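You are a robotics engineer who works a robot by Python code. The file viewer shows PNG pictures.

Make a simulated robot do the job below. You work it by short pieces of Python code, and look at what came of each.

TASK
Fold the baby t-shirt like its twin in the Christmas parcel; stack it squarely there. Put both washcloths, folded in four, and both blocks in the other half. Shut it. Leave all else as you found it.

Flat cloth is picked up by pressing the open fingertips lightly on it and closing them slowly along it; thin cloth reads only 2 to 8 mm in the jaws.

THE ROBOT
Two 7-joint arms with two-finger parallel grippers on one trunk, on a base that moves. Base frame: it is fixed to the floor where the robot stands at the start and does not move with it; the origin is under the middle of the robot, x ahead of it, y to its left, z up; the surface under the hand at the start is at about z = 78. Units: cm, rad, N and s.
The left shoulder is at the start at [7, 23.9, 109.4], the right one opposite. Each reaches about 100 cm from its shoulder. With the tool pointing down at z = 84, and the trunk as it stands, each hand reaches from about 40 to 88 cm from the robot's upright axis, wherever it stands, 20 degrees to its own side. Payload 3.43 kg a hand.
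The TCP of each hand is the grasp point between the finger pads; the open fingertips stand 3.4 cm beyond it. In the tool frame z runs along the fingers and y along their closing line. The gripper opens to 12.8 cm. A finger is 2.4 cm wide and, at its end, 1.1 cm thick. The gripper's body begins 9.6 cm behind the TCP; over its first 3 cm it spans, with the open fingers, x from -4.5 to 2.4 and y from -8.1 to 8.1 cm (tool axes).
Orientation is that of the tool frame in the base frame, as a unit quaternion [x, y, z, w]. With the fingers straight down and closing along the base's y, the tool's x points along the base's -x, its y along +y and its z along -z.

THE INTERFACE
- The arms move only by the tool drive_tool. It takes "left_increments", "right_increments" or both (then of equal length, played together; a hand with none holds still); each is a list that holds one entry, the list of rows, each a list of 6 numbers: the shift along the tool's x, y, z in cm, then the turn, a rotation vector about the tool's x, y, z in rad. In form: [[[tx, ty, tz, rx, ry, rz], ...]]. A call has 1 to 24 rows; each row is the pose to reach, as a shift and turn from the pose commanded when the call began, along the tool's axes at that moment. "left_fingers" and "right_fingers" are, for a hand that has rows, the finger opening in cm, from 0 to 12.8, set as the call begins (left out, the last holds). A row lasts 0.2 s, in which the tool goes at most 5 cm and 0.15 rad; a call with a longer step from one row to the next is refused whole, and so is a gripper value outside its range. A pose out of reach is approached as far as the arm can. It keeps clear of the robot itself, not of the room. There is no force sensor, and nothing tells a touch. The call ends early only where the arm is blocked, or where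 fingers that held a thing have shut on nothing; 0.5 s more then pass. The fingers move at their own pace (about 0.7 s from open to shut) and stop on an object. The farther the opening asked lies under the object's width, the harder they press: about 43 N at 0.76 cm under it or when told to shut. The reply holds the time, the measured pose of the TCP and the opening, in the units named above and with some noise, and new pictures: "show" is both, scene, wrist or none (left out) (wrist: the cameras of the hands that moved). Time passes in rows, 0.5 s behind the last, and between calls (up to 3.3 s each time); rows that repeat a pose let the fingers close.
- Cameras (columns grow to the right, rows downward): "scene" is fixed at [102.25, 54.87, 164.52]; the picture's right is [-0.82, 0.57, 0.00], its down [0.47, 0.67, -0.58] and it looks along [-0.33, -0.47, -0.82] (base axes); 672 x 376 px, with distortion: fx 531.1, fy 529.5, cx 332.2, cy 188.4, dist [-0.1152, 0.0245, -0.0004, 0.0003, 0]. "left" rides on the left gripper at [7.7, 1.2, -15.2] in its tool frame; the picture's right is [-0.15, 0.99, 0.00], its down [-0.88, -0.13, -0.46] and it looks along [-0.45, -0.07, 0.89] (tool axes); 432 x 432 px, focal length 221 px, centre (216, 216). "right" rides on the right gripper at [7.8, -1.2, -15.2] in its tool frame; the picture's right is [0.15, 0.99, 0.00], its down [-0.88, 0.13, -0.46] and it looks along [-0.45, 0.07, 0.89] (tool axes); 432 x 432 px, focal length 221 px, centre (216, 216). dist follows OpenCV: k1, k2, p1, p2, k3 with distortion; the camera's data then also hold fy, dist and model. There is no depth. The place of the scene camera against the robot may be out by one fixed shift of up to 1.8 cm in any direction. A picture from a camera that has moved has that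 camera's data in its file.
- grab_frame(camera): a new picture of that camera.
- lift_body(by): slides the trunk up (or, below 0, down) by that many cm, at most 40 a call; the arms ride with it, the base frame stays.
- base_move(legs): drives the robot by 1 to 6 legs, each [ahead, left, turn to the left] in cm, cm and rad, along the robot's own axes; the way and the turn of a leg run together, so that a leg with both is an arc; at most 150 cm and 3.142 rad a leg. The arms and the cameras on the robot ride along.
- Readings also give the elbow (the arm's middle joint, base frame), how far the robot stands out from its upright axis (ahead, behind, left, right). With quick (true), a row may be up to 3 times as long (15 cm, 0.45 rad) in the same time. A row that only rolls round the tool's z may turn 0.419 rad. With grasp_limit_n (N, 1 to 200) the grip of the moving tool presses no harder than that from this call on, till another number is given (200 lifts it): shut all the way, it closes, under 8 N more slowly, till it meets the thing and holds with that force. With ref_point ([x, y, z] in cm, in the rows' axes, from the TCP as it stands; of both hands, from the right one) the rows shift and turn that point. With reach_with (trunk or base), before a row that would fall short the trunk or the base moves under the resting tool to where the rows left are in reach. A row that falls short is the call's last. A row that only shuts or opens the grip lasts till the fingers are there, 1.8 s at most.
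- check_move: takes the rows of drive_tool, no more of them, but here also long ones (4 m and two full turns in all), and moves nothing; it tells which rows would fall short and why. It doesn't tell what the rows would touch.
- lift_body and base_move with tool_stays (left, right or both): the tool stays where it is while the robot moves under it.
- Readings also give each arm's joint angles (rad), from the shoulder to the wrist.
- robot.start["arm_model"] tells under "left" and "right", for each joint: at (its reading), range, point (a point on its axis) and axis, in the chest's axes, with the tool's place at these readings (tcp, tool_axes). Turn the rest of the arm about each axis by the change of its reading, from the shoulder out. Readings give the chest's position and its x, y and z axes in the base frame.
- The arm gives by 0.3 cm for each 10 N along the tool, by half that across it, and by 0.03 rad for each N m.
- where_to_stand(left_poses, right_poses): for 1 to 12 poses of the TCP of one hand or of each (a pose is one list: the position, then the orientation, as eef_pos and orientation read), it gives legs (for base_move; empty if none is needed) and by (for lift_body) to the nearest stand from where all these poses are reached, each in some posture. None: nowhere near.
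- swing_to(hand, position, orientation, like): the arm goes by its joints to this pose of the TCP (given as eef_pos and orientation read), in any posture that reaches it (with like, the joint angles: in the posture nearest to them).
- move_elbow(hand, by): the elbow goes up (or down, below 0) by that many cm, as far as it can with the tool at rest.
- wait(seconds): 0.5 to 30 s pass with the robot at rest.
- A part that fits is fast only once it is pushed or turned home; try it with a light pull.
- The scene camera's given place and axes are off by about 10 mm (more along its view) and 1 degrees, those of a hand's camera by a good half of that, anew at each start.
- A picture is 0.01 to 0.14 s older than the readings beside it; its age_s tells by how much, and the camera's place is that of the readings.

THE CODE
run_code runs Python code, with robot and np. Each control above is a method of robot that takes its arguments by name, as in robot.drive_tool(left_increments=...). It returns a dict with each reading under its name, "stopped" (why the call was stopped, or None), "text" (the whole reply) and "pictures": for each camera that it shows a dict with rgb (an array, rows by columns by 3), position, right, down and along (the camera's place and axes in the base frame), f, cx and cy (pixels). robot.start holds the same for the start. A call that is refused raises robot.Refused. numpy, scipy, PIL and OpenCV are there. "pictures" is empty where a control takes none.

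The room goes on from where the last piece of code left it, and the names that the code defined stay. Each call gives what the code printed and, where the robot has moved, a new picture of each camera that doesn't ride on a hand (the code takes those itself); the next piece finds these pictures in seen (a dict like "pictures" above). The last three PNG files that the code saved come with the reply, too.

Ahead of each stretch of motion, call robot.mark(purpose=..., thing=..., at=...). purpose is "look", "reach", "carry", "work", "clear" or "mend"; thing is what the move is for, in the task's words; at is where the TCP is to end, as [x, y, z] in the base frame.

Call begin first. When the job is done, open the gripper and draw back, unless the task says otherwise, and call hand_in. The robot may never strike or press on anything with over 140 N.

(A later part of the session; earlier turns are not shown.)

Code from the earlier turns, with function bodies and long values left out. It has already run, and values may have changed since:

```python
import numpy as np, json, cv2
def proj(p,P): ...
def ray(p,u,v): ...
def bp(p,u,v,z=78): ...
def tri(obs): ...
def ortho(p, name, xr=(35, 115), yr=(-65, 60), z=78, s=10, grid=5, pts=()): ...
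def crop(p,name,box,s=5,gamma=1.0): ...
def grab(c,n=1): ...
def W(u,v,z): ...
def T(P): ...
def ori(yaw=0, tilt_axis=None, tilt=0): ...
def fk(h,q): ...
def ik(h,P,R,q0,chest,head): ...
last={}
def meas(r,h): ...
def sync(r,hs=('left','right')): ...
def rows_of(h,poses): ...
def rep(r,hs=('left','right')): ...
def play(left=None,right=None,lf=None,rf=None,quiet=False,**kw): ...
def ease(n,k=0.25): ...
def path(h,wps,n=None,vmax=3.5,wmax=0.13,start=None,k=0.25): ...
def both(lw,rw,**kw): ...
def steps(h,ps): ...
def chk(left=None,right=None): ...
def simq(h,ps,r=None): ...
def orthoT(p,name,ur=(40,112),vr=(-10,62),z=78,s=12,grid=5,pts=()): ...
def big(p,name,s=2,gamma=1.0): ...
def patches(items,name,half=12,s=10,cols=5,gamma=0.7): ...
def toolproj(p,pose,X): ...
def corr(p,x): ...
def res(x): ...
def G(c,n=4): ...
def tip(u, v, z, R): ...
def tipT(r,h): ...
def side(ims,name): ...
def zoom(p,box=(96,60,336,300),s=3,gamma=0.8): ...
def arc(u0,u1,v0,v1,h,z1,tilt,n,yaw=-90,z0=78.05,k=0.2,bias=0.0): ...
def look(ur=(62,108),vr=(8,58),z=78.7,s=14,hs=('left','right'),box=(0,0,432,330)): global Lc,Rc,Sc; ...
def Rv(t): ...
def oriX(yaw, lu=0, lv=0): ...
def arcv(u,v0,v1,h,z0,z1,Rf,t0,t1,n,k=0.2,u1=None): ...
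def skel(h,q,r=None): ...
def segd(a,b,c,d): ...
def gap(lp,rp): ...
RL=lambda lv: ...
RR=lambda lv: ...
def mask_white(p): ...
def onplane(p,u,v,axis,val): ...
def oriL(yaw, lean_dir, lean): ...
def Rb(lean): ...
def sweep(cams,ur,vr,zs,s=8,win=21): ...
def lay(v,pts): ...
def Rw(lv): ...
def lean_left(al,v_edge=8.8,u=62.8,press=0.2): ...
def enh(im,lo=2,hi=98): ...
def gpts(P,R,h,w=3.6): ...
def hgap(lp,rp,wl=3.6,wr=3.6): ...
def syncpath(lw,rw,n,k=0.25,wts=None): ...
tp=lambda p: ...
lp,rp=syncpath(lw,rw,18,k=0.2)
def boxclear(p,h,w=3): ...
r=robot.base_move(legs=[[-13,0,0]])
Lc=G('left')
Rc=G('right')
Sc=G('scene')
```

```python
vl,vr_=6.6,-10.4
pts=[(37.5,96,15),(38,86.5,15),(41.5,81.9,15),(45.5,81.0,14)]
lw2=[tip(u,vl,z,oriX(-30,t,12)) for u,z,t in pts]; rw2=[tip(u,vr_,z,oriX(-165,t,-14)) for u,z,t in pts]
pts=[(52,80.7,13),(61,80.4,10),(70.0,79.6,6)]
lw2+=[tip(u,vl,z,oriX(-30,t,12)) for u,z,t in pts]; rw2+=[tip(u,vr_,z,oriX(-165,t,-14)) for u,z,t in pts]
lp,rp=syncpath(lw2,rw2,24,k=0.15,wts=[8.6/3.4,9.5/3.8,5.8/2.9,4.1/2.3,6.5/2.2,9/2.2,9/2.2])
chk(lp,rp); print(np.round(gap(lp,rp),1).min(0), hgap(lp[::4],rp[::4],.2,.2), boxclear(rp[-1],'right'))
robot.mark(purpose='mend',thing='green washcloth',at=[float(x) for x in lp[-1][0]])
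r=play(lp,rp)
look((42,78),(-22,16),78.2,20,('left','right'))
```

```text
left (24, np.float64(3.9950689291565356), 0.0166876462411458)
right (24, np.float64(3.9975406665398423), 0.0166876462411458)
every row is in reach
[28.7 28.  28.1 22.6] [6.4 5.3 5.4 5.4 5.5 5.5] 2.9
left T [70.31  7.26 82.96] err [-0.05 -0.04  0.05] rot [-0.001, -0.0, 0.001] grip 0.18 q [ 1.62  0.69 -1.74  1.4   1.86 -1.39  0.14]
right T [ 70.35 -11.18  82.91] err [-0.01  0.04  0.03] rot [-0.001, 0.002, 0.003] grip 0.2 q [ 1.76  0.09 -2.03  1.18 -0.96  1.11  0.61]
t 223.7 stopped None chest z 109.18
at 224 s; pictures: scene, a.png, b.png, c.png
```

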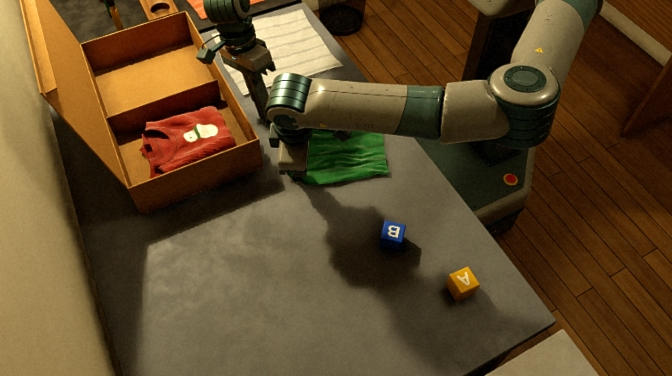

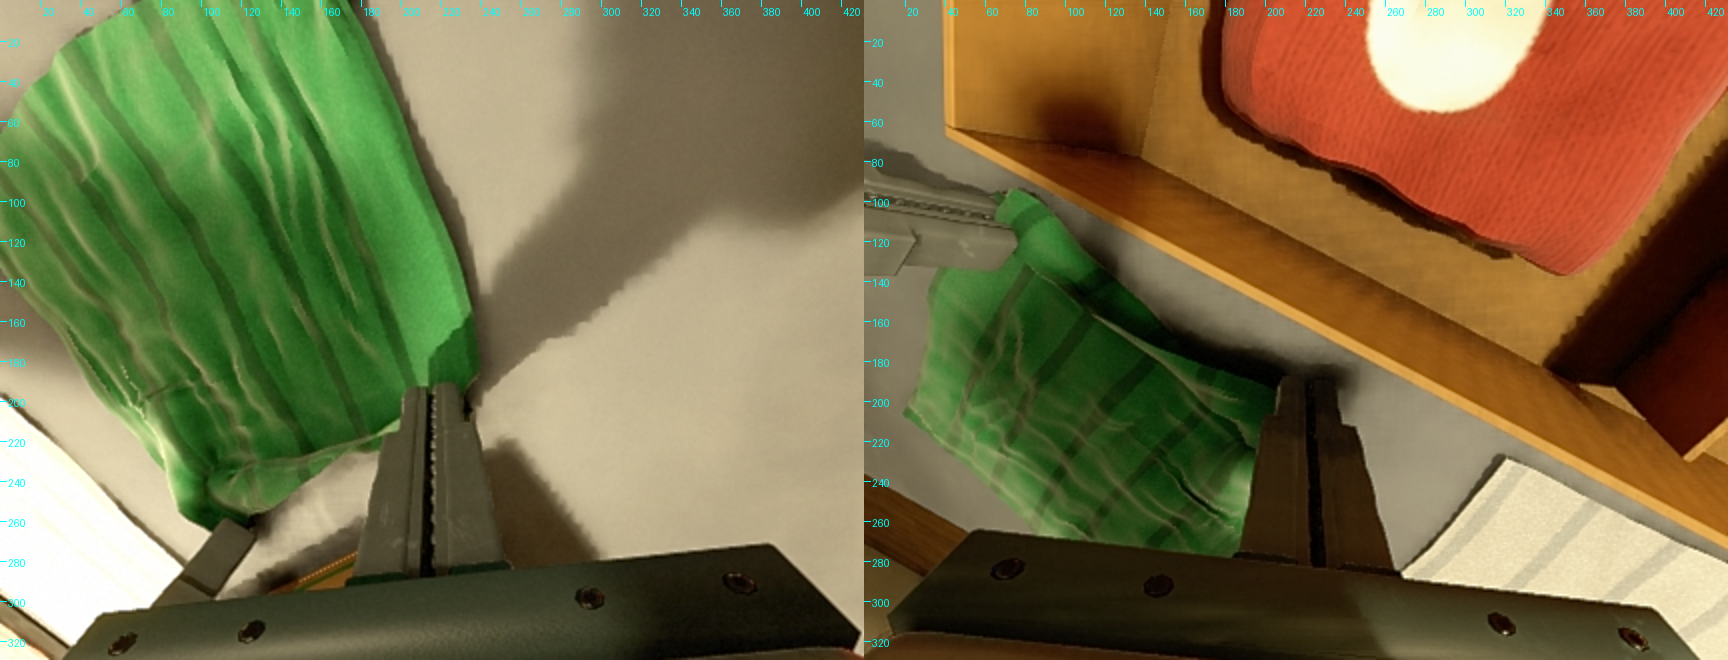

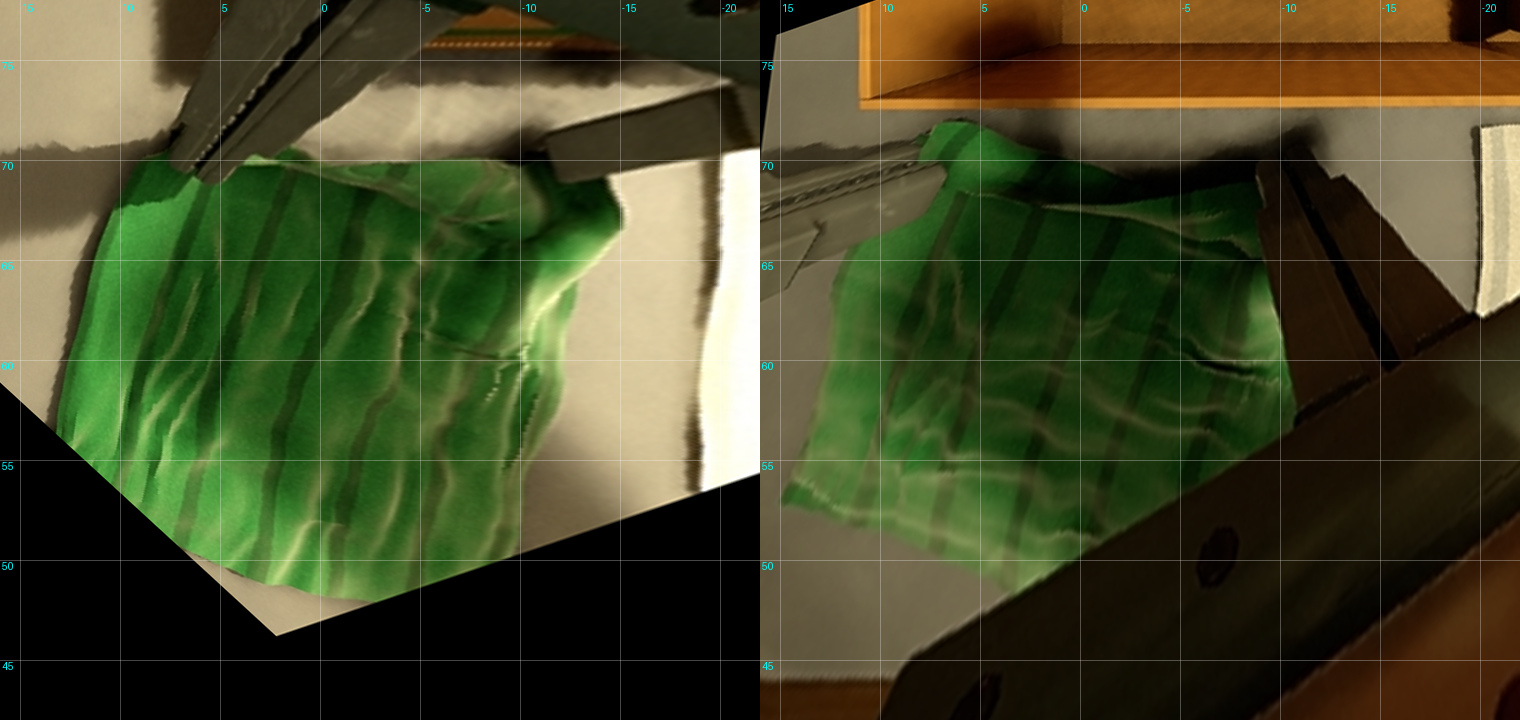

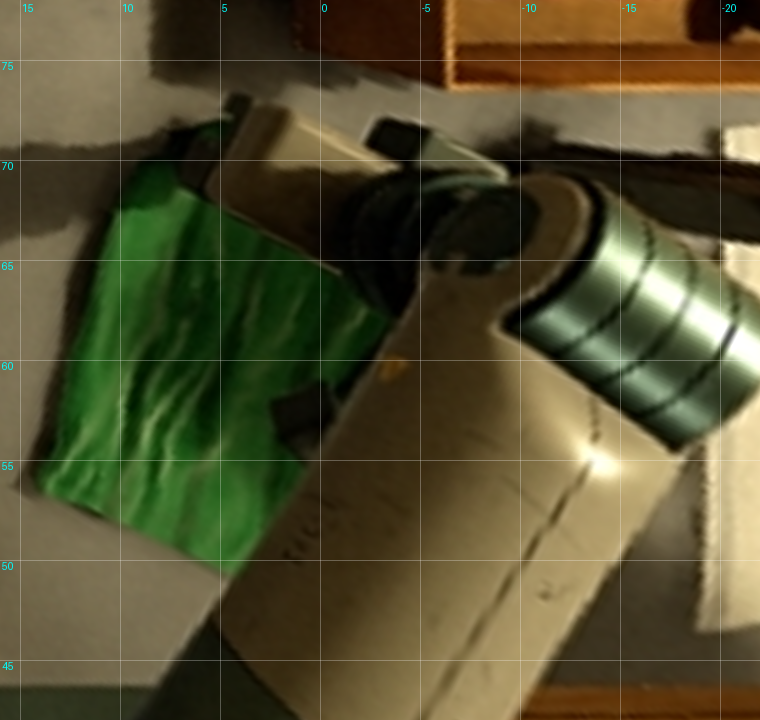

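```python
lp=path('left',[tip(70.6,6.6,81.2,oriX(-27,14,12)),tip(72.2,6.7,82.2,oriX(-22,24,12))],n=6)
rp=path('right',[tip(70.0,-10.4,79.0,oriX(-165,6,-14))],n=6)
chk(lp,rp); print(hgap(lp,rp,3,3),boxclear(lp[-1],'left'),boxclear(rp[-1],'right'))
robot.mark(purpose='mend',thing='green washcloth',at=[float(x) for x in lp[-1][0]])
r=play(lp,rp)
lw=[tip(72.6,6.8,82.5,oriX(-22,25,12)),tip(74.5,7.2,85.5,oriX(-26,22,10)),tip(70.5,9,90.5,oriX(-65,10,5)),tip(64.5,9.5,89.5,ori(-103))]
rw=[tip(70.0,-10.4,79.3,oriX(-165,6,-14)),tip(70,-11.2,84,oriX(-160,6,-13)),tip(65,-11.5,89.5,oriX(-130,3,-7)),tip(59.3,-10.8,89.5,ori(-103))]
lp,rp=syncpath(lw,rw,18,k=0.2,wts=[1.6,2.2,5.5,5.5])
chk(lp,rp); print(hgap(lp,rp,3.8,3.8),min(boxclear(p,'left') for p in lp[:8]),min(boxclear(p,'right') for p in rp[:8]),np.round(gap(lp,rp),1).min(0))
```

```text
left (6, np.float64(0.9158849874489063), 0.07648671704017676)
right (6, np.float64(0.13333333333332575), 5.4578269722616767e-17)
every row is in reach
[5.5 5.7 6.3 7.1 7.9 8.2] 3.7 2.3
left T [73.57  7.27 85.26] err [-0.01 -0.08  0.02] rot [0.002, -0.002, -0.003] grip 0.18 q [ 1.59  0.41 -1.74  0.79  2.03 -1.79 -0.04]
right T [ 70.35 -11.12  82.34] err [-0.01  0.1   0.06] rot [0.001, 0.001, -0.001] grip 0.2 q [ 1.75  0.09 -2.04  1.18 -0.97  1.1   0.62]
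t 225.5 stopped None chest z 109.18
left (18, np.float64(2.028985998256145), 0.12946517966320928)
right (18, np.float64(2.777110892084538), 0.09869479657947729)
every row is in reach
[8.2 8.3 8.4 8.2 8.3 7.7 6.8 6.3 6.2 6.2 6.3 6.2 6.1 6.  6.  6.  6.  5.9] 3.3 2.4 [21. 21. 21. 21.]
at 226 s; pictures: scene
```

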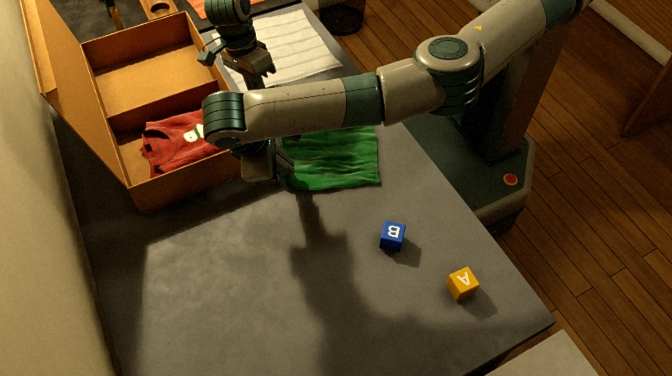

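```python
print(last['r']['time_s'],len(lp),len(rp),tp(lp[-1]),tp(rp[-1]))
robot.mark(purpose='clear',thing='green washcloth',at=[float(x) for x in lp[-1][0]])
r=play(lp,rp,lf=3.8,rf=3.8,grasp_limit_n=200)
sync(r)
look((42,82),(-22,20),78.2,18,('left','right'))
```

```text
225.5 18 18 [64.5  9.5 89.5] [ 59.3 -10.8  89.5]
left T [64.48  9.47 92.95] err [-0.02 -0.03  0.05] rot [0.001, -0.001, -0.004] grip 3.78 q [ 1.77  0.79 -1.66  1.73  1.71 -1.59 -0.86]
right T [ 59.3  -10.79  92.96] err [-0.    0.01  0.06] rot [-0.001, 0.001, 0.004] grip 3.8 q [ 1.98  0.09 -1.92  1.6  -1.16  1.27  0.02]
t 229.6 stopped None chest z 109.36
at 230 s; pictures: scene, a.png, b.png, c.png
```

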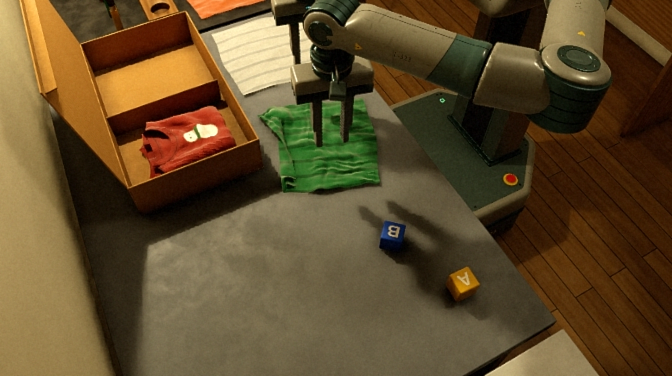

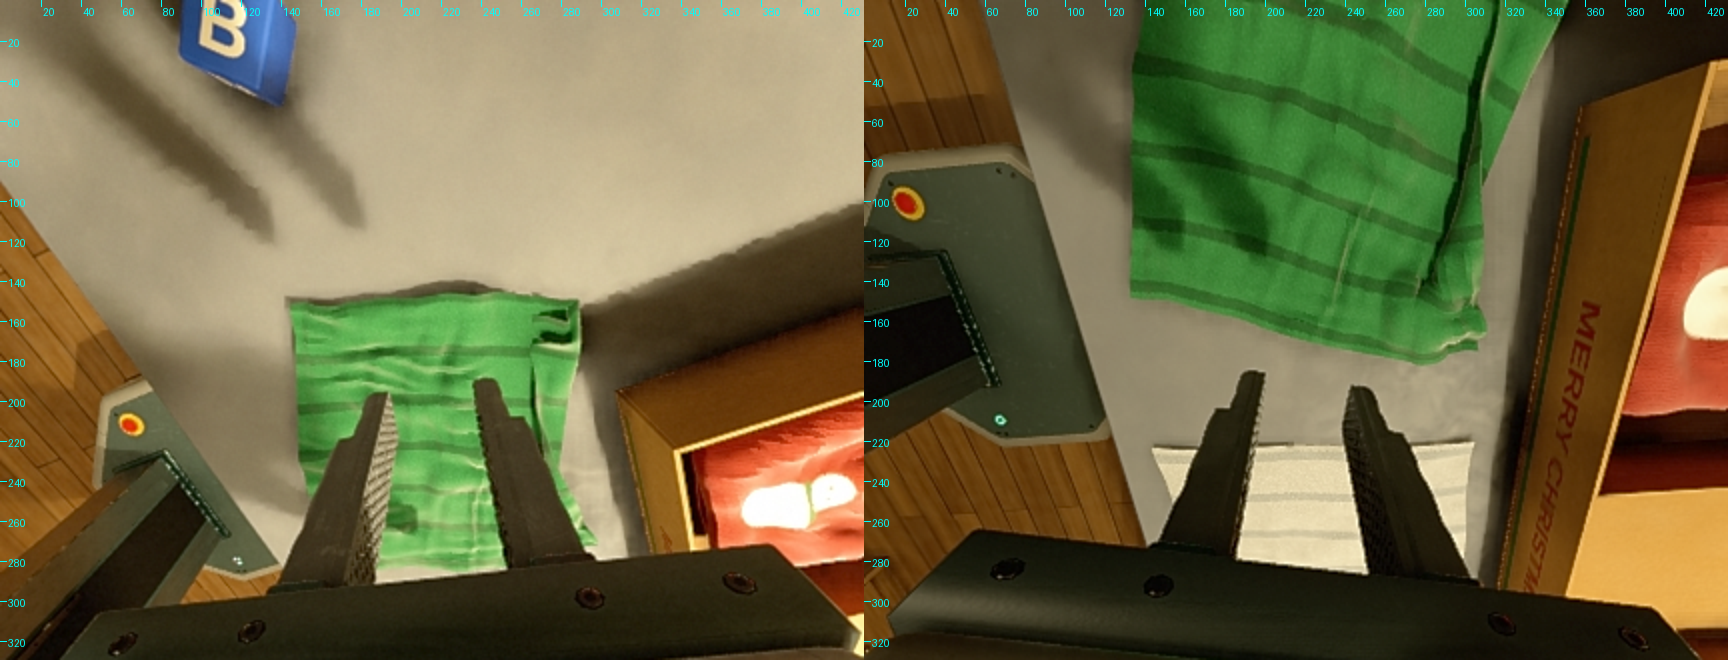

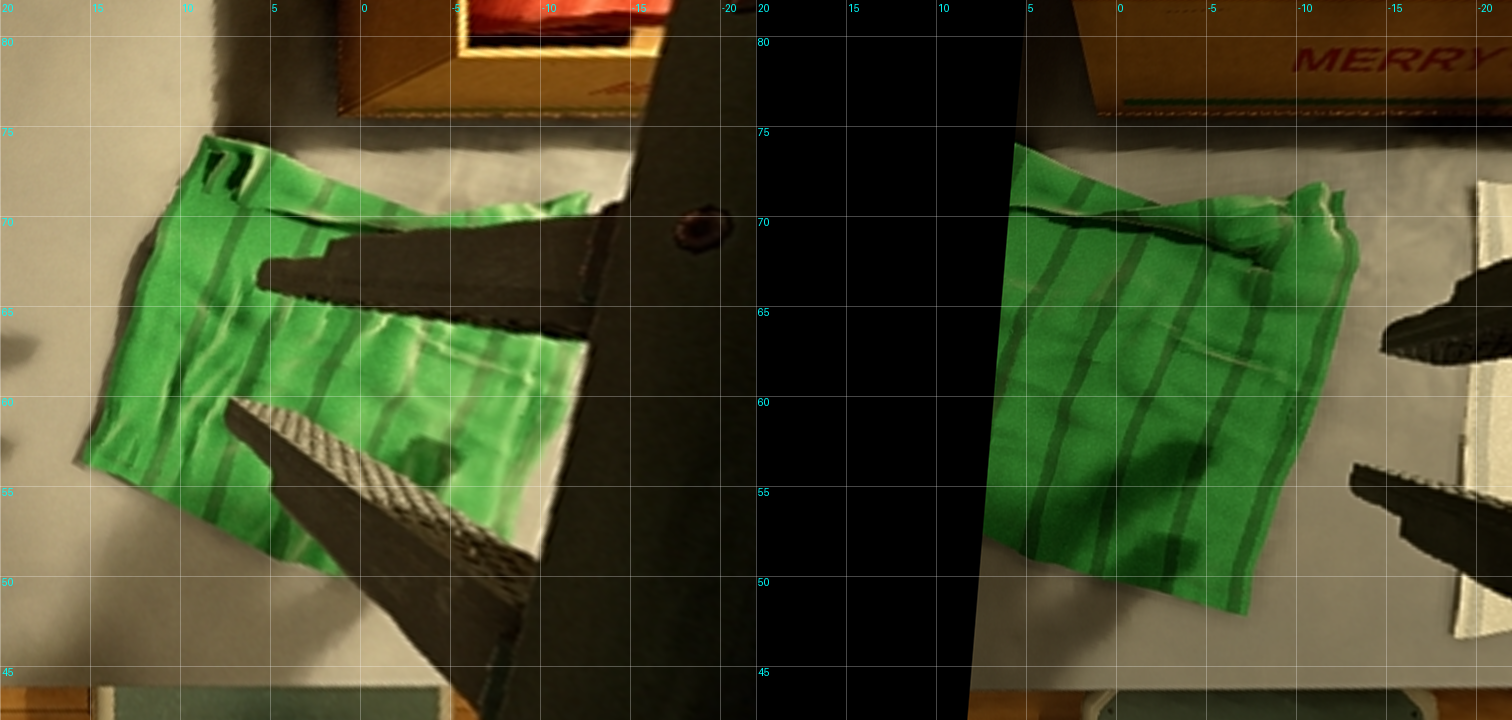

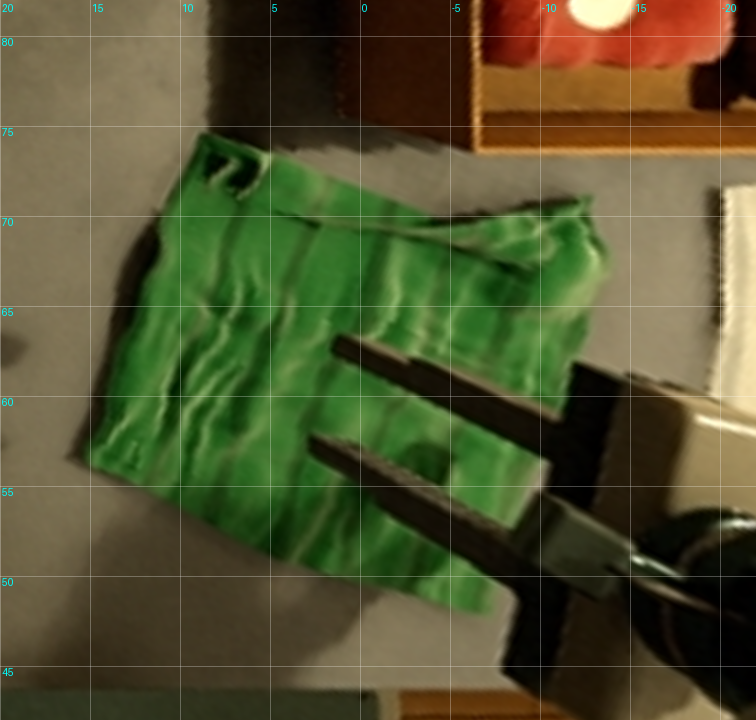

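```python
Rc=G('right',8);Lc=G('left',8);Sc=G('scene',8)
zoom(Lc,(215,135,315,285),7,0.8).save('a.png')
zoom(Rc,(230,0,360,195),6,0.7).save('b.png')
zoom(Sc,(252,92,342,202),9,0.7).save('c.png')
```

```text
at 230 s; pictures: a.png, b.png, c.png
```

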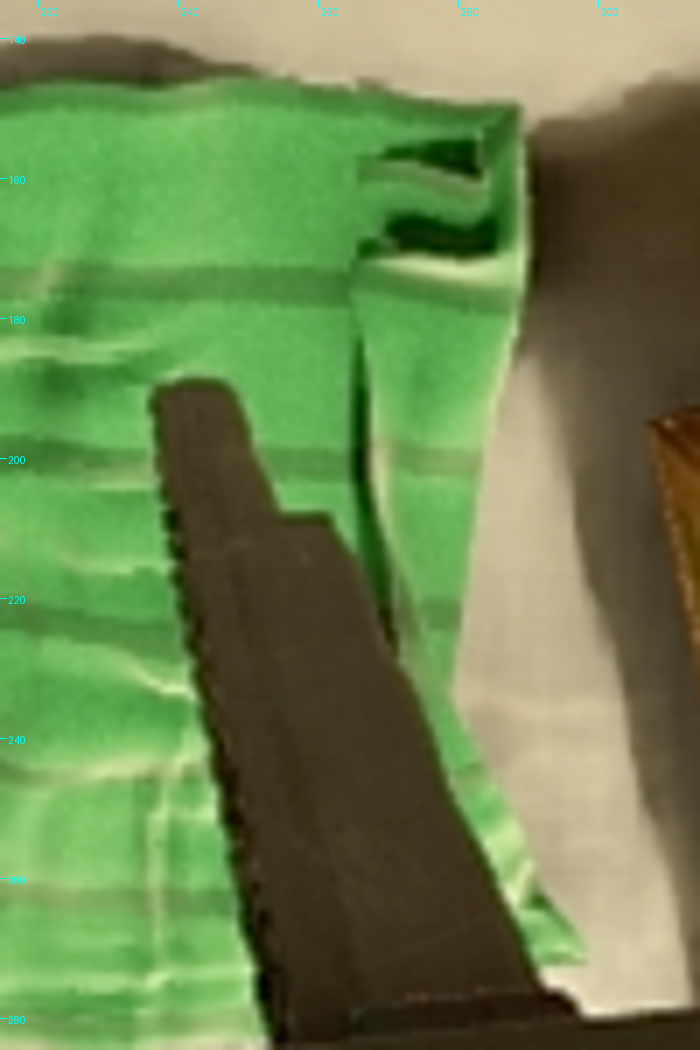

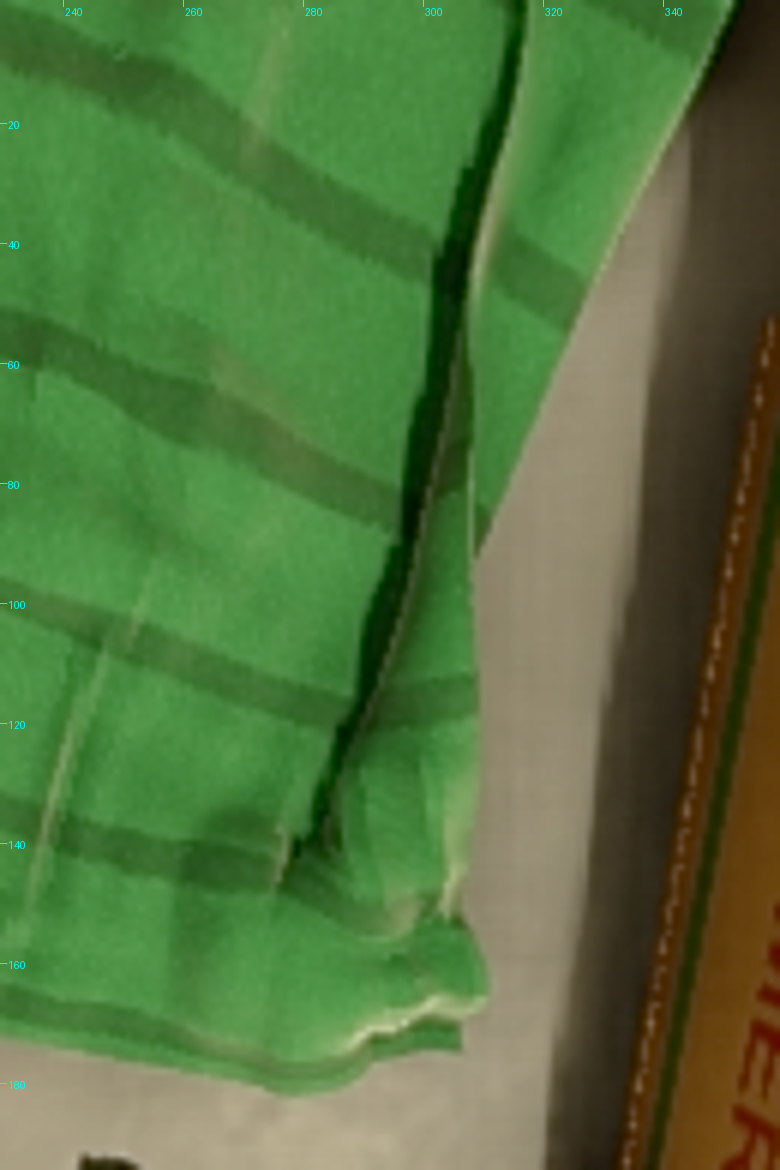

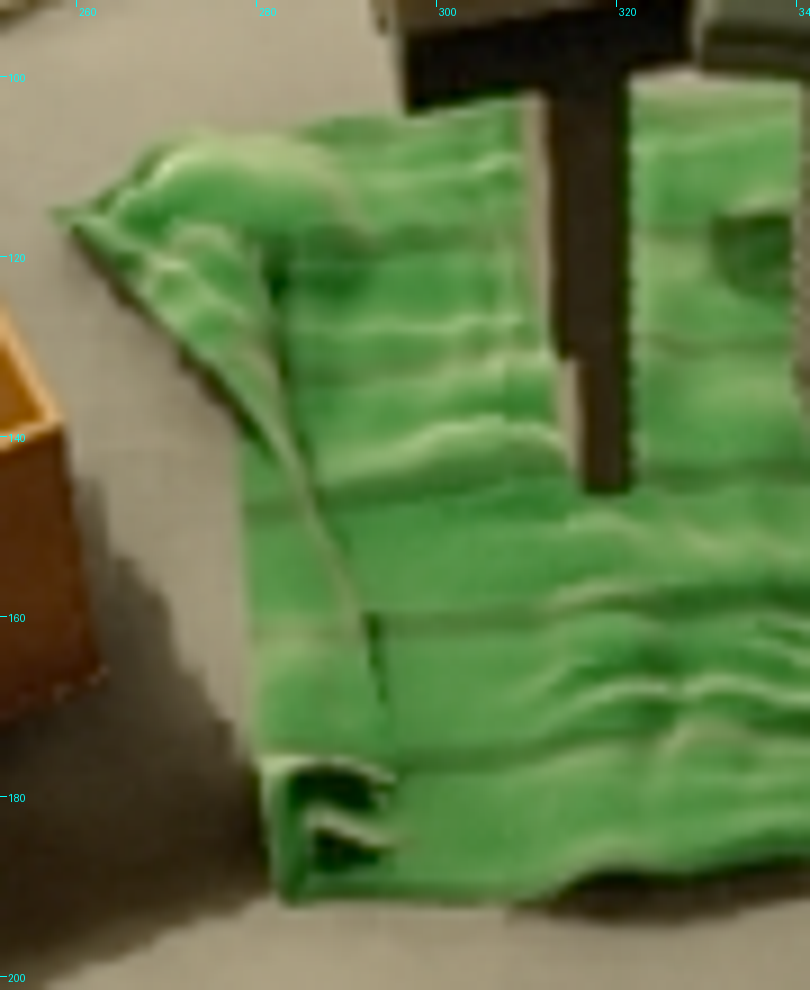

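```python
sd=np.array([0.945,-0.327]); td=np.array([-0.327,-0.945]); FL=np.array([56.4,15.2])
def st(s,t,sh=(0,0)): return FL+s*sd+t*td+np.array(sh)
Rs_=oriL(-19,sd,7); Rpin=oriL(-19,-sd,16)
sh=(-5,4.5)
lw=[tip(*st(12,5.5),87,oriL(-60,sd,4)),tip(*st(13.3,6.6),81,Rs_),tip(*st(13.3,6.6),78.26,Rs_)]
rw=[tip(*st(5,17),87,oriL(-60,-sd,9)),tip(*st(2.4,7.8),81,Rpin),tip(*st(2.4,7.5),78.16,Rpin)]
lp,rp=syncpath(lw,rw,18,k=0.2,wts=[5.5,5.5,2.5])
chk(lp,rp); print(hgap(lp,rp,7.6,7.6),np.round(gap(lp,rp),1).min(0))
lw2=[tip(*st(13.3,6.6,sh),78.26,Rs_),tip(*st(26,6.6,sh),78.26,Rs_)]
rw2=[tip(*st(2.4,7.5,sh),78.16,Rpin)]*2
chk(lp+lw2,rp+rw2); print(hgap(lw2,rw2,7.6,7.6),np.round(gap(lp+lw2,rp+rw2),1)[-3:],boxclear(lw2[-1],'left',7.6))
print(np.round(simq('left',lp+lw2)[-3:],2));print(np.round(simq('right',rp+rw2)[-3:],2))
orthoT(Lc,'a.png',ur=(46,82),vr=(-14,20),z=78.4,s=26,pts=[tuple(st(s,t))+(78.4,) for s in (2.4,13.3,26) for t in (2.25,10.95)])
```

```text
left (18, np.float64(1.1947735608157468), 0.12905890327780756)
right (18, np.float64(2.351612533115206), 0.12996738876005556)
every row is in reach
[5.5 4.5 2.6 0.6 1.5 0.2 0.1 0.1 0.3 1.9 0.3 1.1 2.5 2.9 2.9 2.9 2.9 2.9] [11.4 11.4 16.8 14.5]
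left (20, np.float64(12.699707896640765), 0.12905890327780756)
right (20, np.float64(6.726812023536857), 0.12996738876005556)
right hand would fall short: row 19, 20 (row 19: joint 2 at its end (1 is at the shoulder); short by 2.5 cm and 0.0 rad; no clear posture reaches the last pose from here; it does with the base 7.1 cm ahead and 7.1 to the left; it does with the tool turned by [0.122, 0.227, 0.0] rad about the base axes; with reach_with the robot looks for a place from which the rows are in reach)
[ 2.9 15.2] [[11.6 11.6 20.9 16.1]
 [13.9 13.9 19.8 15.4]
 [13.5 13.5 31.3 28. ]] 1.0
[[ 1.64  0.58 -1.81  1.51  1.71 -1.48  0.56  0.  ]
 [ 1.65  0.74 -1.82  1.71  1.68 -1.47  0.61  0.  ]
 [ 1.61  0.46 -1.79  1.17  1.73 -1.52  0.36  0.  ]]
[[ 1.72 -0.38 -1.9   1.31 -1.59  1.36 -1.11  0.  ]
 [ 1.42 -0.38 -1.57  1.38 -1.97  1.69 -1.07  2.32]
 [ 1.42 -0.38 -1.57  1.38 -1.97  1.69 -1.07  2.32]]
at 230 s; pictures: scene, a.png
```

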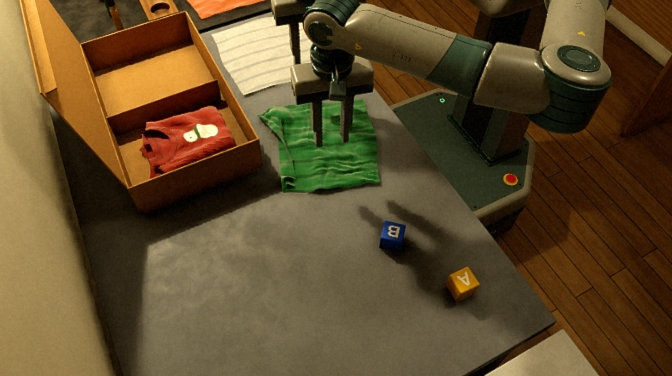

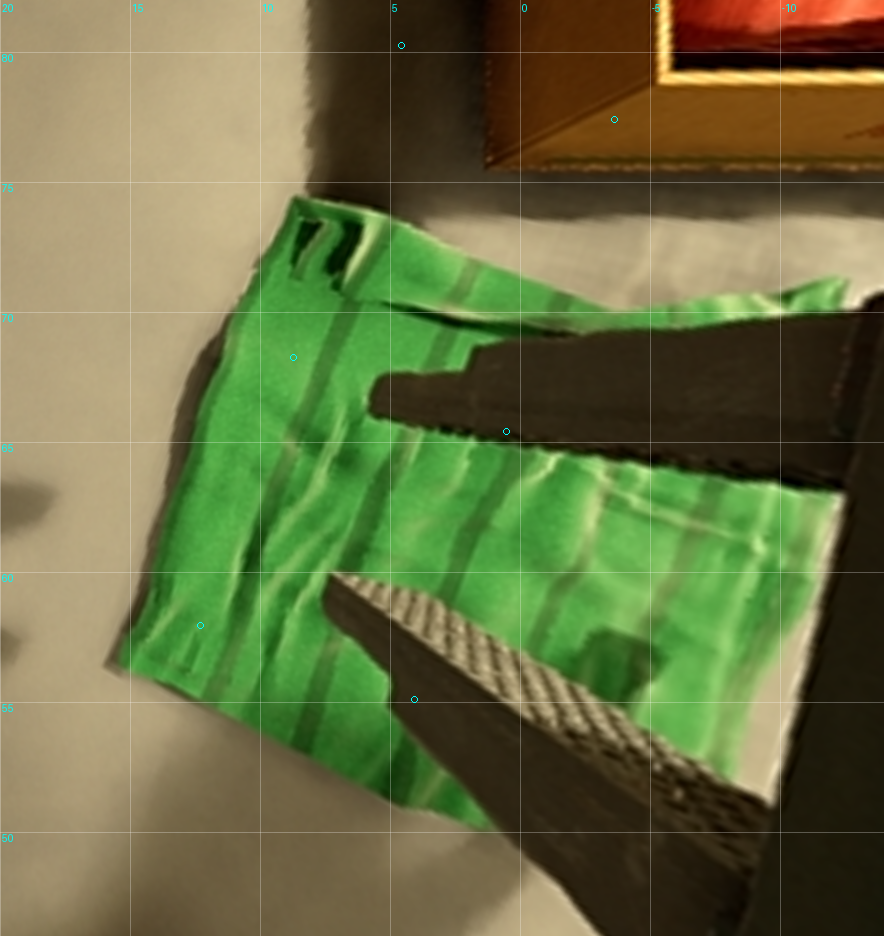

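```python
ld=td*np.sin(np.radians(24))-sd*np.sin(np.radians(7))
Rpin=oriL(-30,ld,25); Rs_=oriL(-19,sd,7)
sh=(-4.6,-1.0)
lw=[tip(*st(12.3,4.0),87.5,oriL(-70,sd,4)),tip(*st(13.3,5.6),83.5,oriL(-30,sd,7)),tip(*st(13.3,6.6),80.3,Rs_),tip(*st(13.3,6.6),78.26,Rs_)]
rw=[tip(*st(6.5,21.5),88,oriL(-72,ld,11)),tip(*st(3.2,14.5),84.5,oriL(-38,ld,22)),tip(*st(2.4,8),80.3,Rpin),tip(*st(2.4,7.2),78.25,Rpin)]
lp,rp=syncpath(lw,rw,19,k=0.2,wts=[4.8,5.5,3,2])
chk(lp,rp); print(hgap(lp,rp,7.6,1),np.round(gap(lp,rp),1).min(0))
lw2=[tip(*st(13.3,6.6,sh),78.26,Rs_),tip(*st(26,6.6,sh),78.26,Rs_)]
rw2=[tip(*st(2.4,7.2,sh),78.25,Rpin)]*2
chk(lp+lw2,rp+rw2); print(hgap(lw2,rw2,7.6,0),np.round(gap(lp+lw2,rp+rw2),1)[-3:],boxclear(lw2[-1],'left',7.6))
print(np.round(simq('left',lp+lw2)[-3:],2));print(np.round(simq('right',rp+rw2)[-3:],2))
```

```text
left (19, np.float64(1.1930856440513669), 0.1281122908258376)
right (19, np.float64(3.0770627570173867), 0.11964950824097191)
every row is in reach
[5.8 5.7 5.1 3.8 5.1 6.2 3.9 3.8 4.1 3.8 3.  2.4 4.2 2.2 0.4 0.2 0.2 0.2 0.1] [18.7 18.3 20.6 15.3]
left (21, np.float64(12.69970789664077), 0.1281122908258376)
right (21, np.float64(4.707440918375929), 0.11964950824097191)
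every row is in reach
[ 0.1 11.4] [[18.7 18.3 20.6 15.3]
 [19.8 19.3 20.6 15.3]
 [21.3 21.1 31.6 27.4]] 0.6
[[ 1.64  0.58 -1.81  1.51  1.71 -1.48  0.56  0.  ]
 [ 1.65  0.63 -1.81  1.69  1.69 -1.46  0.7   0.  ]
 [ 1.6   0.36 -1.78  1.12  1.74 -1.52  0.41  0.  ]]
[[ 1.76 -0.14 -1.97  1.66 -1.8   0.86 -0.67  0.  ]
 [ 1.78 -0.13 -1.96  1.81 -1.9   0.9  -0.5   0.  ]
 [ 1.78 -0.13 -1.96  1.81 -1.9   0.9  -0.5   0.  ]]
at 230 s; pictures: scene
```

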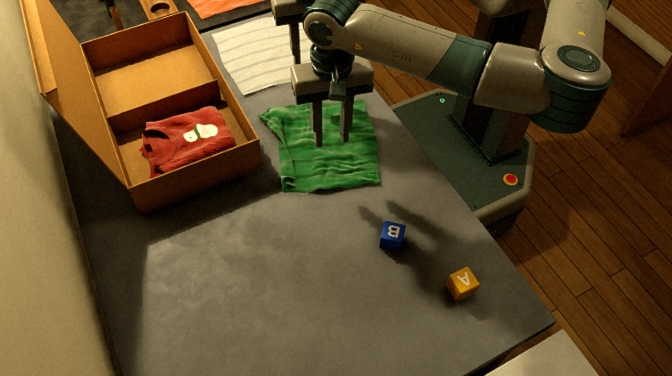

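```python
res=[]
for yaw in (-19,-5,10):
  for lt in (22,30):
    for ls in (8,16):
      for ll in (7,13):
        for tpin in (7,8.5):
            ld=td*np.sin(np.radians(lt))-sd*np.sin(np.radians(ls)); L=np.degrees(np.arcsin(np.linalg.norm(ld)))
            Rp_=oriL(yaw,ld,L); a=tip(*st(13.3,6.6),78.26,oriL(-19,sd,ll)); b=tip(*st(2.2,tpin),78.25,Rp_)
            q=simq('right',rp[:12]+[b])[-1]
            res.append((yaw,lt,ls,ll,tpin,hgap([a],[b],7.6,0)[0],round(q[1],2),round(q[7],2)))
for x in res:
    if x[5]>2.2: print(x)
```

```text
(-19, 22, 8, 13, 7, np.float64(2.7), np.float64(-0.17), np.float64(0.0))
(-19, 22, 8, 13, 8.5, np.float64(2.7), np.float64(-0.14), np.float64(0.0))
(-19, 22, 16, 7, 7, np.float64(3.0), np.float64(-0.23), np.float64(0.0))
(-19, 22, 16, 7, 8.5, np.float64(3.1), np.float64(-0.21), np.float64(0.0))
(-19, 22, 16, 13, 7, np.float64(5.1), np.float64(-0.23), np.float64(0.0))
(-19, 22, 16, 13, 8.5, np.float64(5.1), np.float64(-0.21), np.float64(0.0))
(-19, 30, 8, 13, 7, np.float64(2.8), np.float64(-0.1), np.float64(0.0))
(-19, 30, 8, 13, 8.5, np.float64(3.2), np.float64(-0.07), np.float64(0.0))
(-19, 30, 16, 7, 7, np.float64(3.2), np.float64(-0.16), np.float64(0.0))
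(-19, 30, 16, 7, 8.5, np.float64(3.3), np.float64(-0.13), np.float64(0.0))
(-19, 30, 16, 13, 7, np.float64(5.3), np.float64(-0.16), np.float64(0.0))
(-19, 30, 16, 13, 8.5, np.float64(5.3), np.float64(-0.13), np.float64(0.0))
(-5, 22, 8, 7, 8.5, np.float64(2.3), np.float64(-0.15), np.float64(0.0))
(-5, 22, 8, 13, 7, np.float64(4.0), np.float64(-0.18), np.float64(0.0))
(-5, 22, 8, 13, 8.5, np.float64(4.3), np.float64(-0.15), np.float64(0.0))
(-5, 22, 16, 7, 7, np.float64(4.3), np.float64(-0.25), np.float64(0.0))
(-5, 22, 16, 7, 8.5, np.float64(4.6), np.float64(-0.22), np.float64(0.0))
(-5, 22, 16, 13, 7, np.float64(6.4), np.float64(-0.25), np.float64(0.0))
(-5, 22, 16, 13, 8.5, np.float64(6.6), np.float64(-0.22), np.float64(0.0))
(-5, 30, 8, 7, 7, np.float64(2.6), np.float64(-0.12), np.float64(0.0))
(-5, 30, 8, 7, 8.5, np.float64(2.8), np.float64(-0.09), np.float64(0.0))
(-5, 30, 8, 13, 7, np.float64(4.6), np.float64(-0.12), np.float64(0.0))
(-5, 30, 8, 13, 8.5, np.float64(4.9), np.float64(-0.09), np.float64(0.0))
(-5, 30, 16, 7, 7, np.float64(4.9), np.float64(-0.18), np.float64(0.0))
(-5, 30, 16, 7, 8.5, np.float64(5.1), np.float64(-0.15), np.float64(0.0))
(-5, 30, 16, 13, 7, np.float64(7.0), np.float64(-0.18), np.float64(0.0))
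(-5, 30, 16, 13, 8.5, np.float64(7.2), np.float64(-0.15), np.float64(0.0))
(10, 22, 8, 7, 7, np.float64(2.9), np.float64(-0.18), np.float64(0.0))
(10, 22, 8, 7, 8.5, np.float64(3.6), np.float64(-0.16), np.float64(0.0))
(10, 22, 8, 13, 7, np.float64(4.8), np.float64(-0.18), np.float64(0.0))
(10, 22, 8, 13, 8.5, np.float64(5.4), np.float64(-0.16), np.float64(0.0))
(10, 22, 16, 7, 7, np.float64(5.0), np.float64(-0.26), np.float64(0.0))
(10, 22, 16, 7, 8.5, np.float64(5.6), np.float64(-0.24), np.float64(0.0))
(10, 22, 16, 13, 7, np.float64(6.9), np.float64(-0.26), np.float64(0.0))
(10, 22, 16, 13, 8.5, np.float64(7.5), np.float64(-0.24), np.float64(0.0))
(10, 30, 8, 7, 7, np.float64(4.0), np.float64(-0.14), np.float64(0.0))
(10, 30, 8, 7, 8.5, np.float64(4.6), np.float64(-0.12), np.float64(0.0))
(10, 30, 8, 13, 7, np.float64(6.0), np.float64(-0.14), np.float64(0.0))
(10, 30, 8, 13, 8.5, np.float64(6.5), np.float64(-0.12), np.float64(0.0))
(10, 30, 16, 7, 7, np.float64(6.1), np.float64(-0.21), np.float64(0.0))
(10, 30, 16, 7, 8.5, np.float64(6.6), np.float64(-0.18), np.float64(0.0))
(10, 30, 16, 13, 7, np.float64(8.0), np.float64(-0.21), np.float64(0.0))
(10, 30, 16, 13, 8.5, np.float64(8.2), np.float64(-0.18), np.float64(0.0))
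at 230 s; pictures: none, as the robot has not moved
```

```python
ld=td*np.sin(np.radians(22))-sd*np.sin(np.radians(14)); L=np.degrees(np.arcsin(np.linalg.norm(ld)))
Rpin=oriL(-19,ld,L); Rs_=oriL(-19,sd,11)
lw=[tip(*st(12.3,4.0),87.5,oriL(-70,sd,5)),tip(*st(13.2,5.6),83.5,oriL(-30,sd,10)),tip(*st(13.2,6.6),80.3,Rs_),tip(*st(13.2,6.6),78.33,Rs_)]
rw=[tip(*st(6.5,21.5),88,oriL(-69,ld,11)),tip(*st(3.2,14.5),84.5,oriL(-30,ld,23)),tip(*st(2.3,8.3),80.5,Rpin),tip(*st(2.3,7.5),78.5,Rpin)]
lp,rp=syncpath(lw,rw,20,k=0.2,wts=[4.8,5.6,3,2.3])
chk(lp,rp); g=hgap(lp,rp,7.6,1); print(g,np.round(gap(lp,rp),1).min(0))
assert g.min()>2.3
robot.mark(purpose='mend',thing='green washcloth',at=[float(x) for x in lp[-1][0]])
r=play(lp,rp,lf=7.6,rf=0.0)
look((42,82),(-22,20),78.2,18,('left','right'))
```

```text
left (20, np.float64(1.1696566407365592), 0.12324202683865777)
right (20, np.float64(2.7590486943144015), 0.12673313187657426)
every row is in reach
[5.8 5.6 5.  3.6 5.2 5.8 3.8 4.3 4.8 4.5 3.5 4.2 6.4 3.6 3.  3.6 3.6 3.6 3.6 3.6] [20.2 19.8 20.8 17.5]
left T [67.29  4.44 81.72] err [-0.04  0.01  0.05] rot [-0.0, 0.003, 0.006] grip 7.58 q [ 1.65  0.55 -1.83  1.45  1.77 -1.53  0.54]
right T [54.89  6.48 81.79] err [-0.04  0.05  0.25] rot [-0.001, -0.005, 0.001] grip 0.0 q [ 1.84 -0.2  -2.01  1.71 -1.89  0.93 -0.71]
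t 233.9 stopped None chest z 109.29
at 234 s; pictures: scene, a.png, b.png, c.png
```

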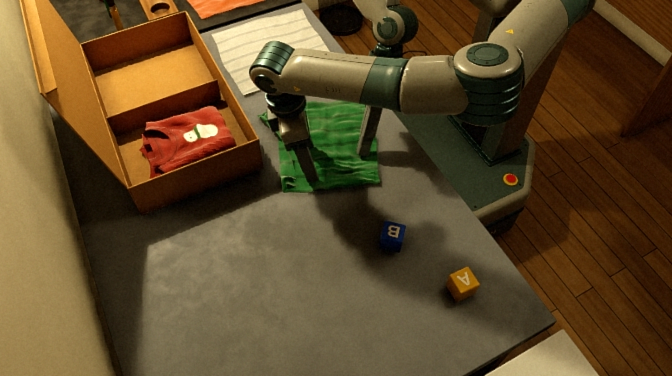

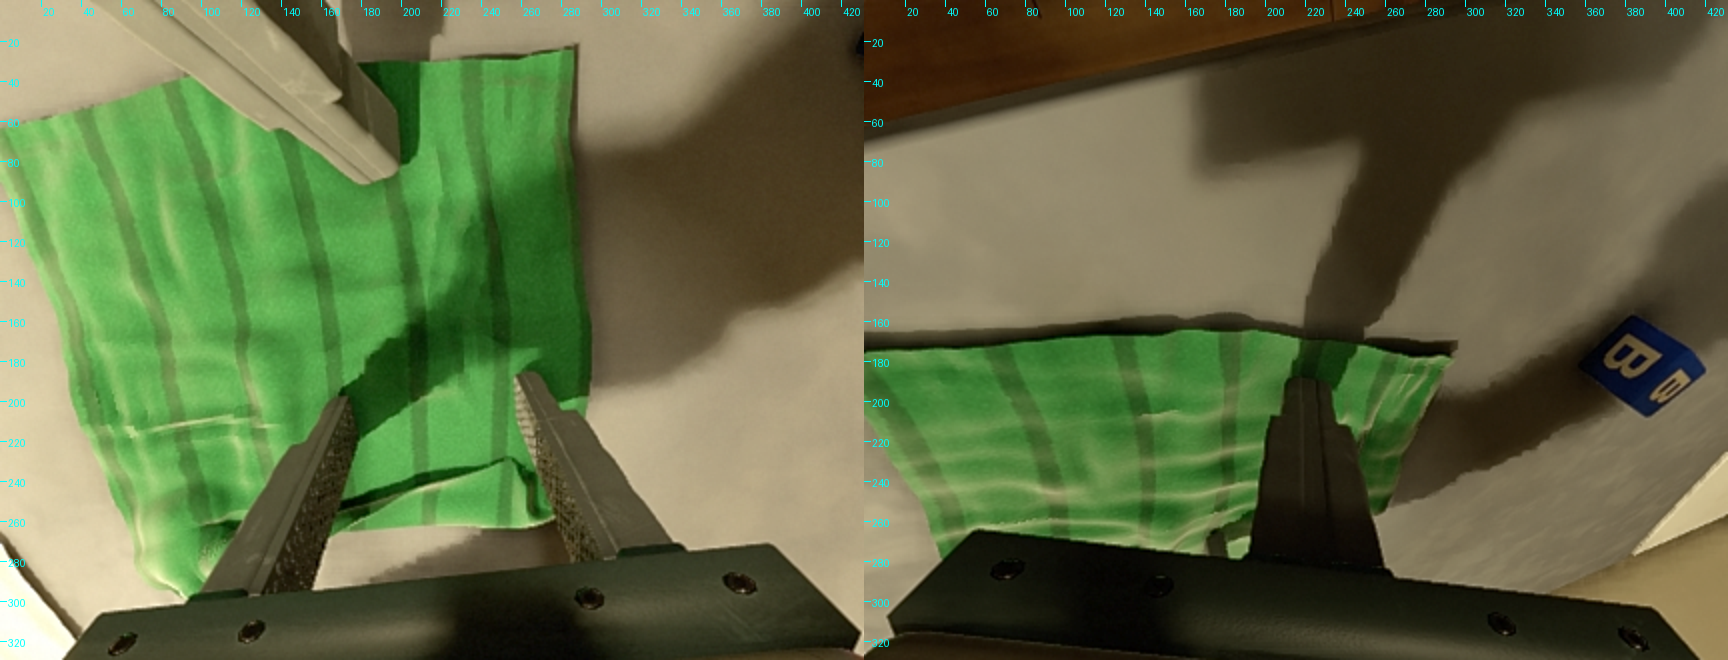

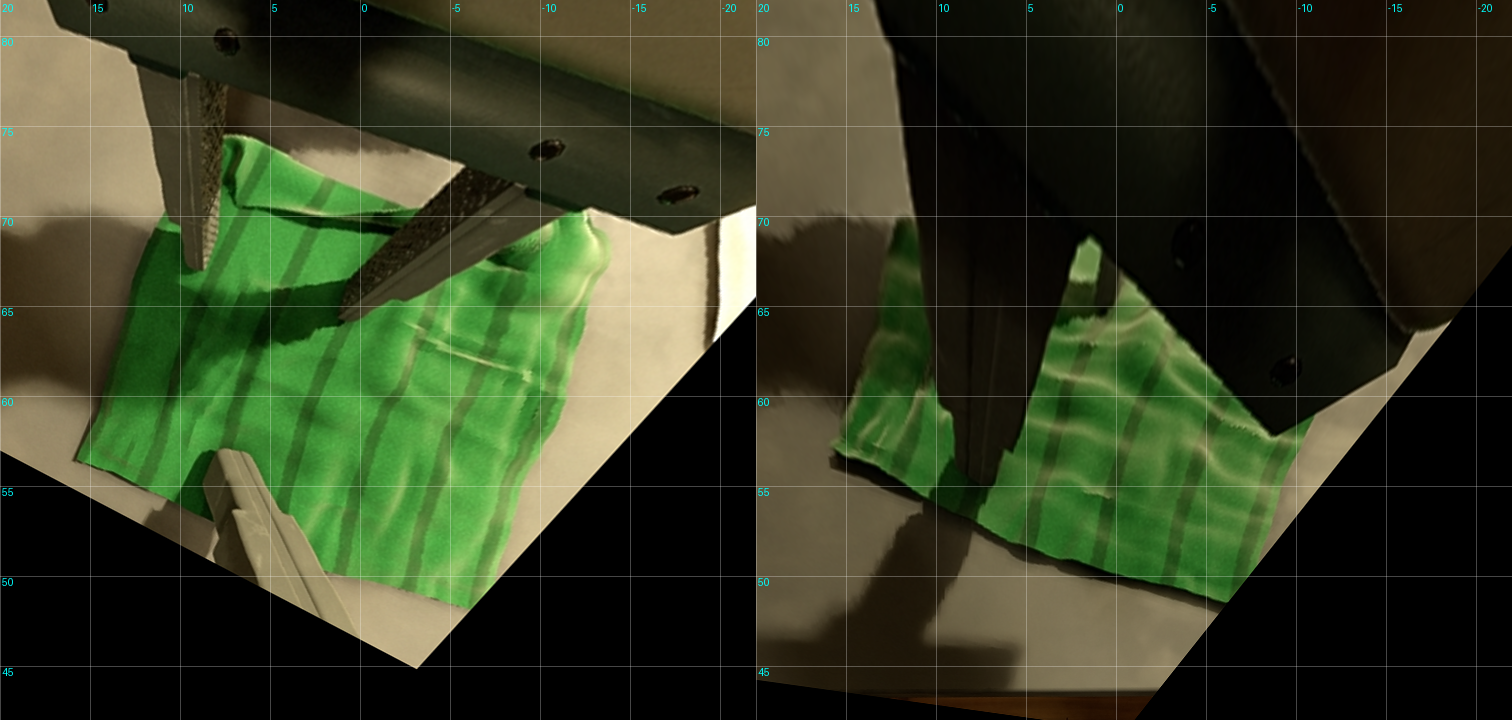

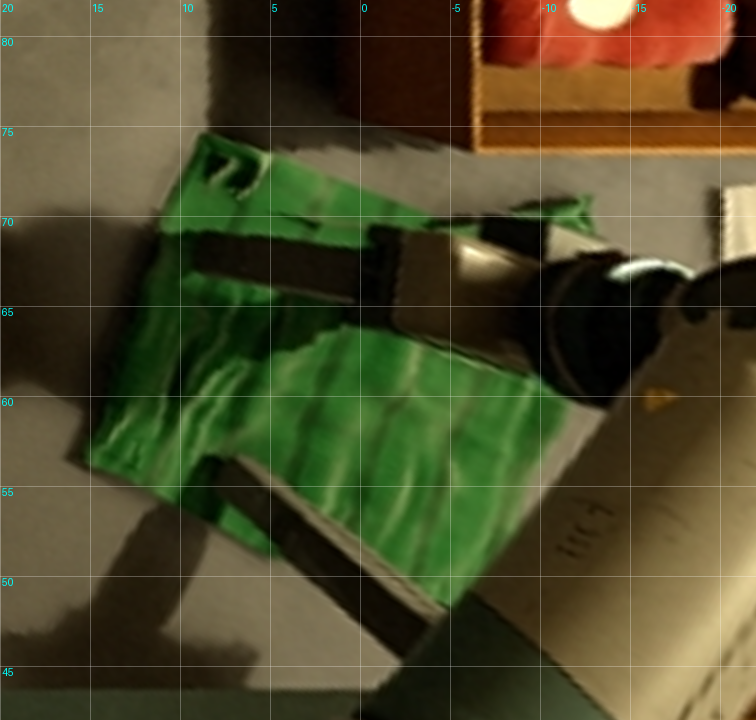

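```python
sh=(-5.2,-1.0); Re=oriL(-19,sd,5)
lp1=path('left',[tip(*st(13.2,6.6,sh),78.33,Rs_)],n=7); rp1=path('right',[tip(*st(2.3,7.5,sh),78.5,Rpin)],n=7)
lp2=path('left',[tip(*st(18,6.6,sh),78.33,Rs_),tip(*st(25.6,6.6,sh),78.22,Re)],n=14,start=lp1[-1],k=0.2)
lp=lp1+lp2; rp=rp1+[rp1[-1]]*14
chk(lp,rp); print(min(boxclear(p,'left',7.6) for p in lp[-5:]))
robot.mark(purpose='mend',thing='green washcloth',at=[float(x) for x in lp[-1][0]])
r=play(lp,rp)
look((40,80),(-22,20),78.2,18,('left','right'))
```

```text
left (21, np.float64(1.0756975622847227), 0.015542167757563953)
right (21, np.float64(1.00862493675229), 6.031187703259265e-17)
every row is in reach
1.6
left T [73.52 -0.45 81.62] err [0.01 0.05 0.01] rot [-0.001, 0.005, 0.008] grip 7.58 q [ 1.63  0.41 -1.79  1.24  1.73 -1.48  0.48]
right T [49.86  5.47 81.79] err [0.13 0.04 0.25] rot [0.001, -0.007, -0.001] grip 0.0 q [ 1.87 -0.22 -2.    1.86 -1.97  0.98 -0.53]
t 238.4 stopped None chest z 109.31
at 238 s; pictures: scene, a.png, b.png, c.png
```

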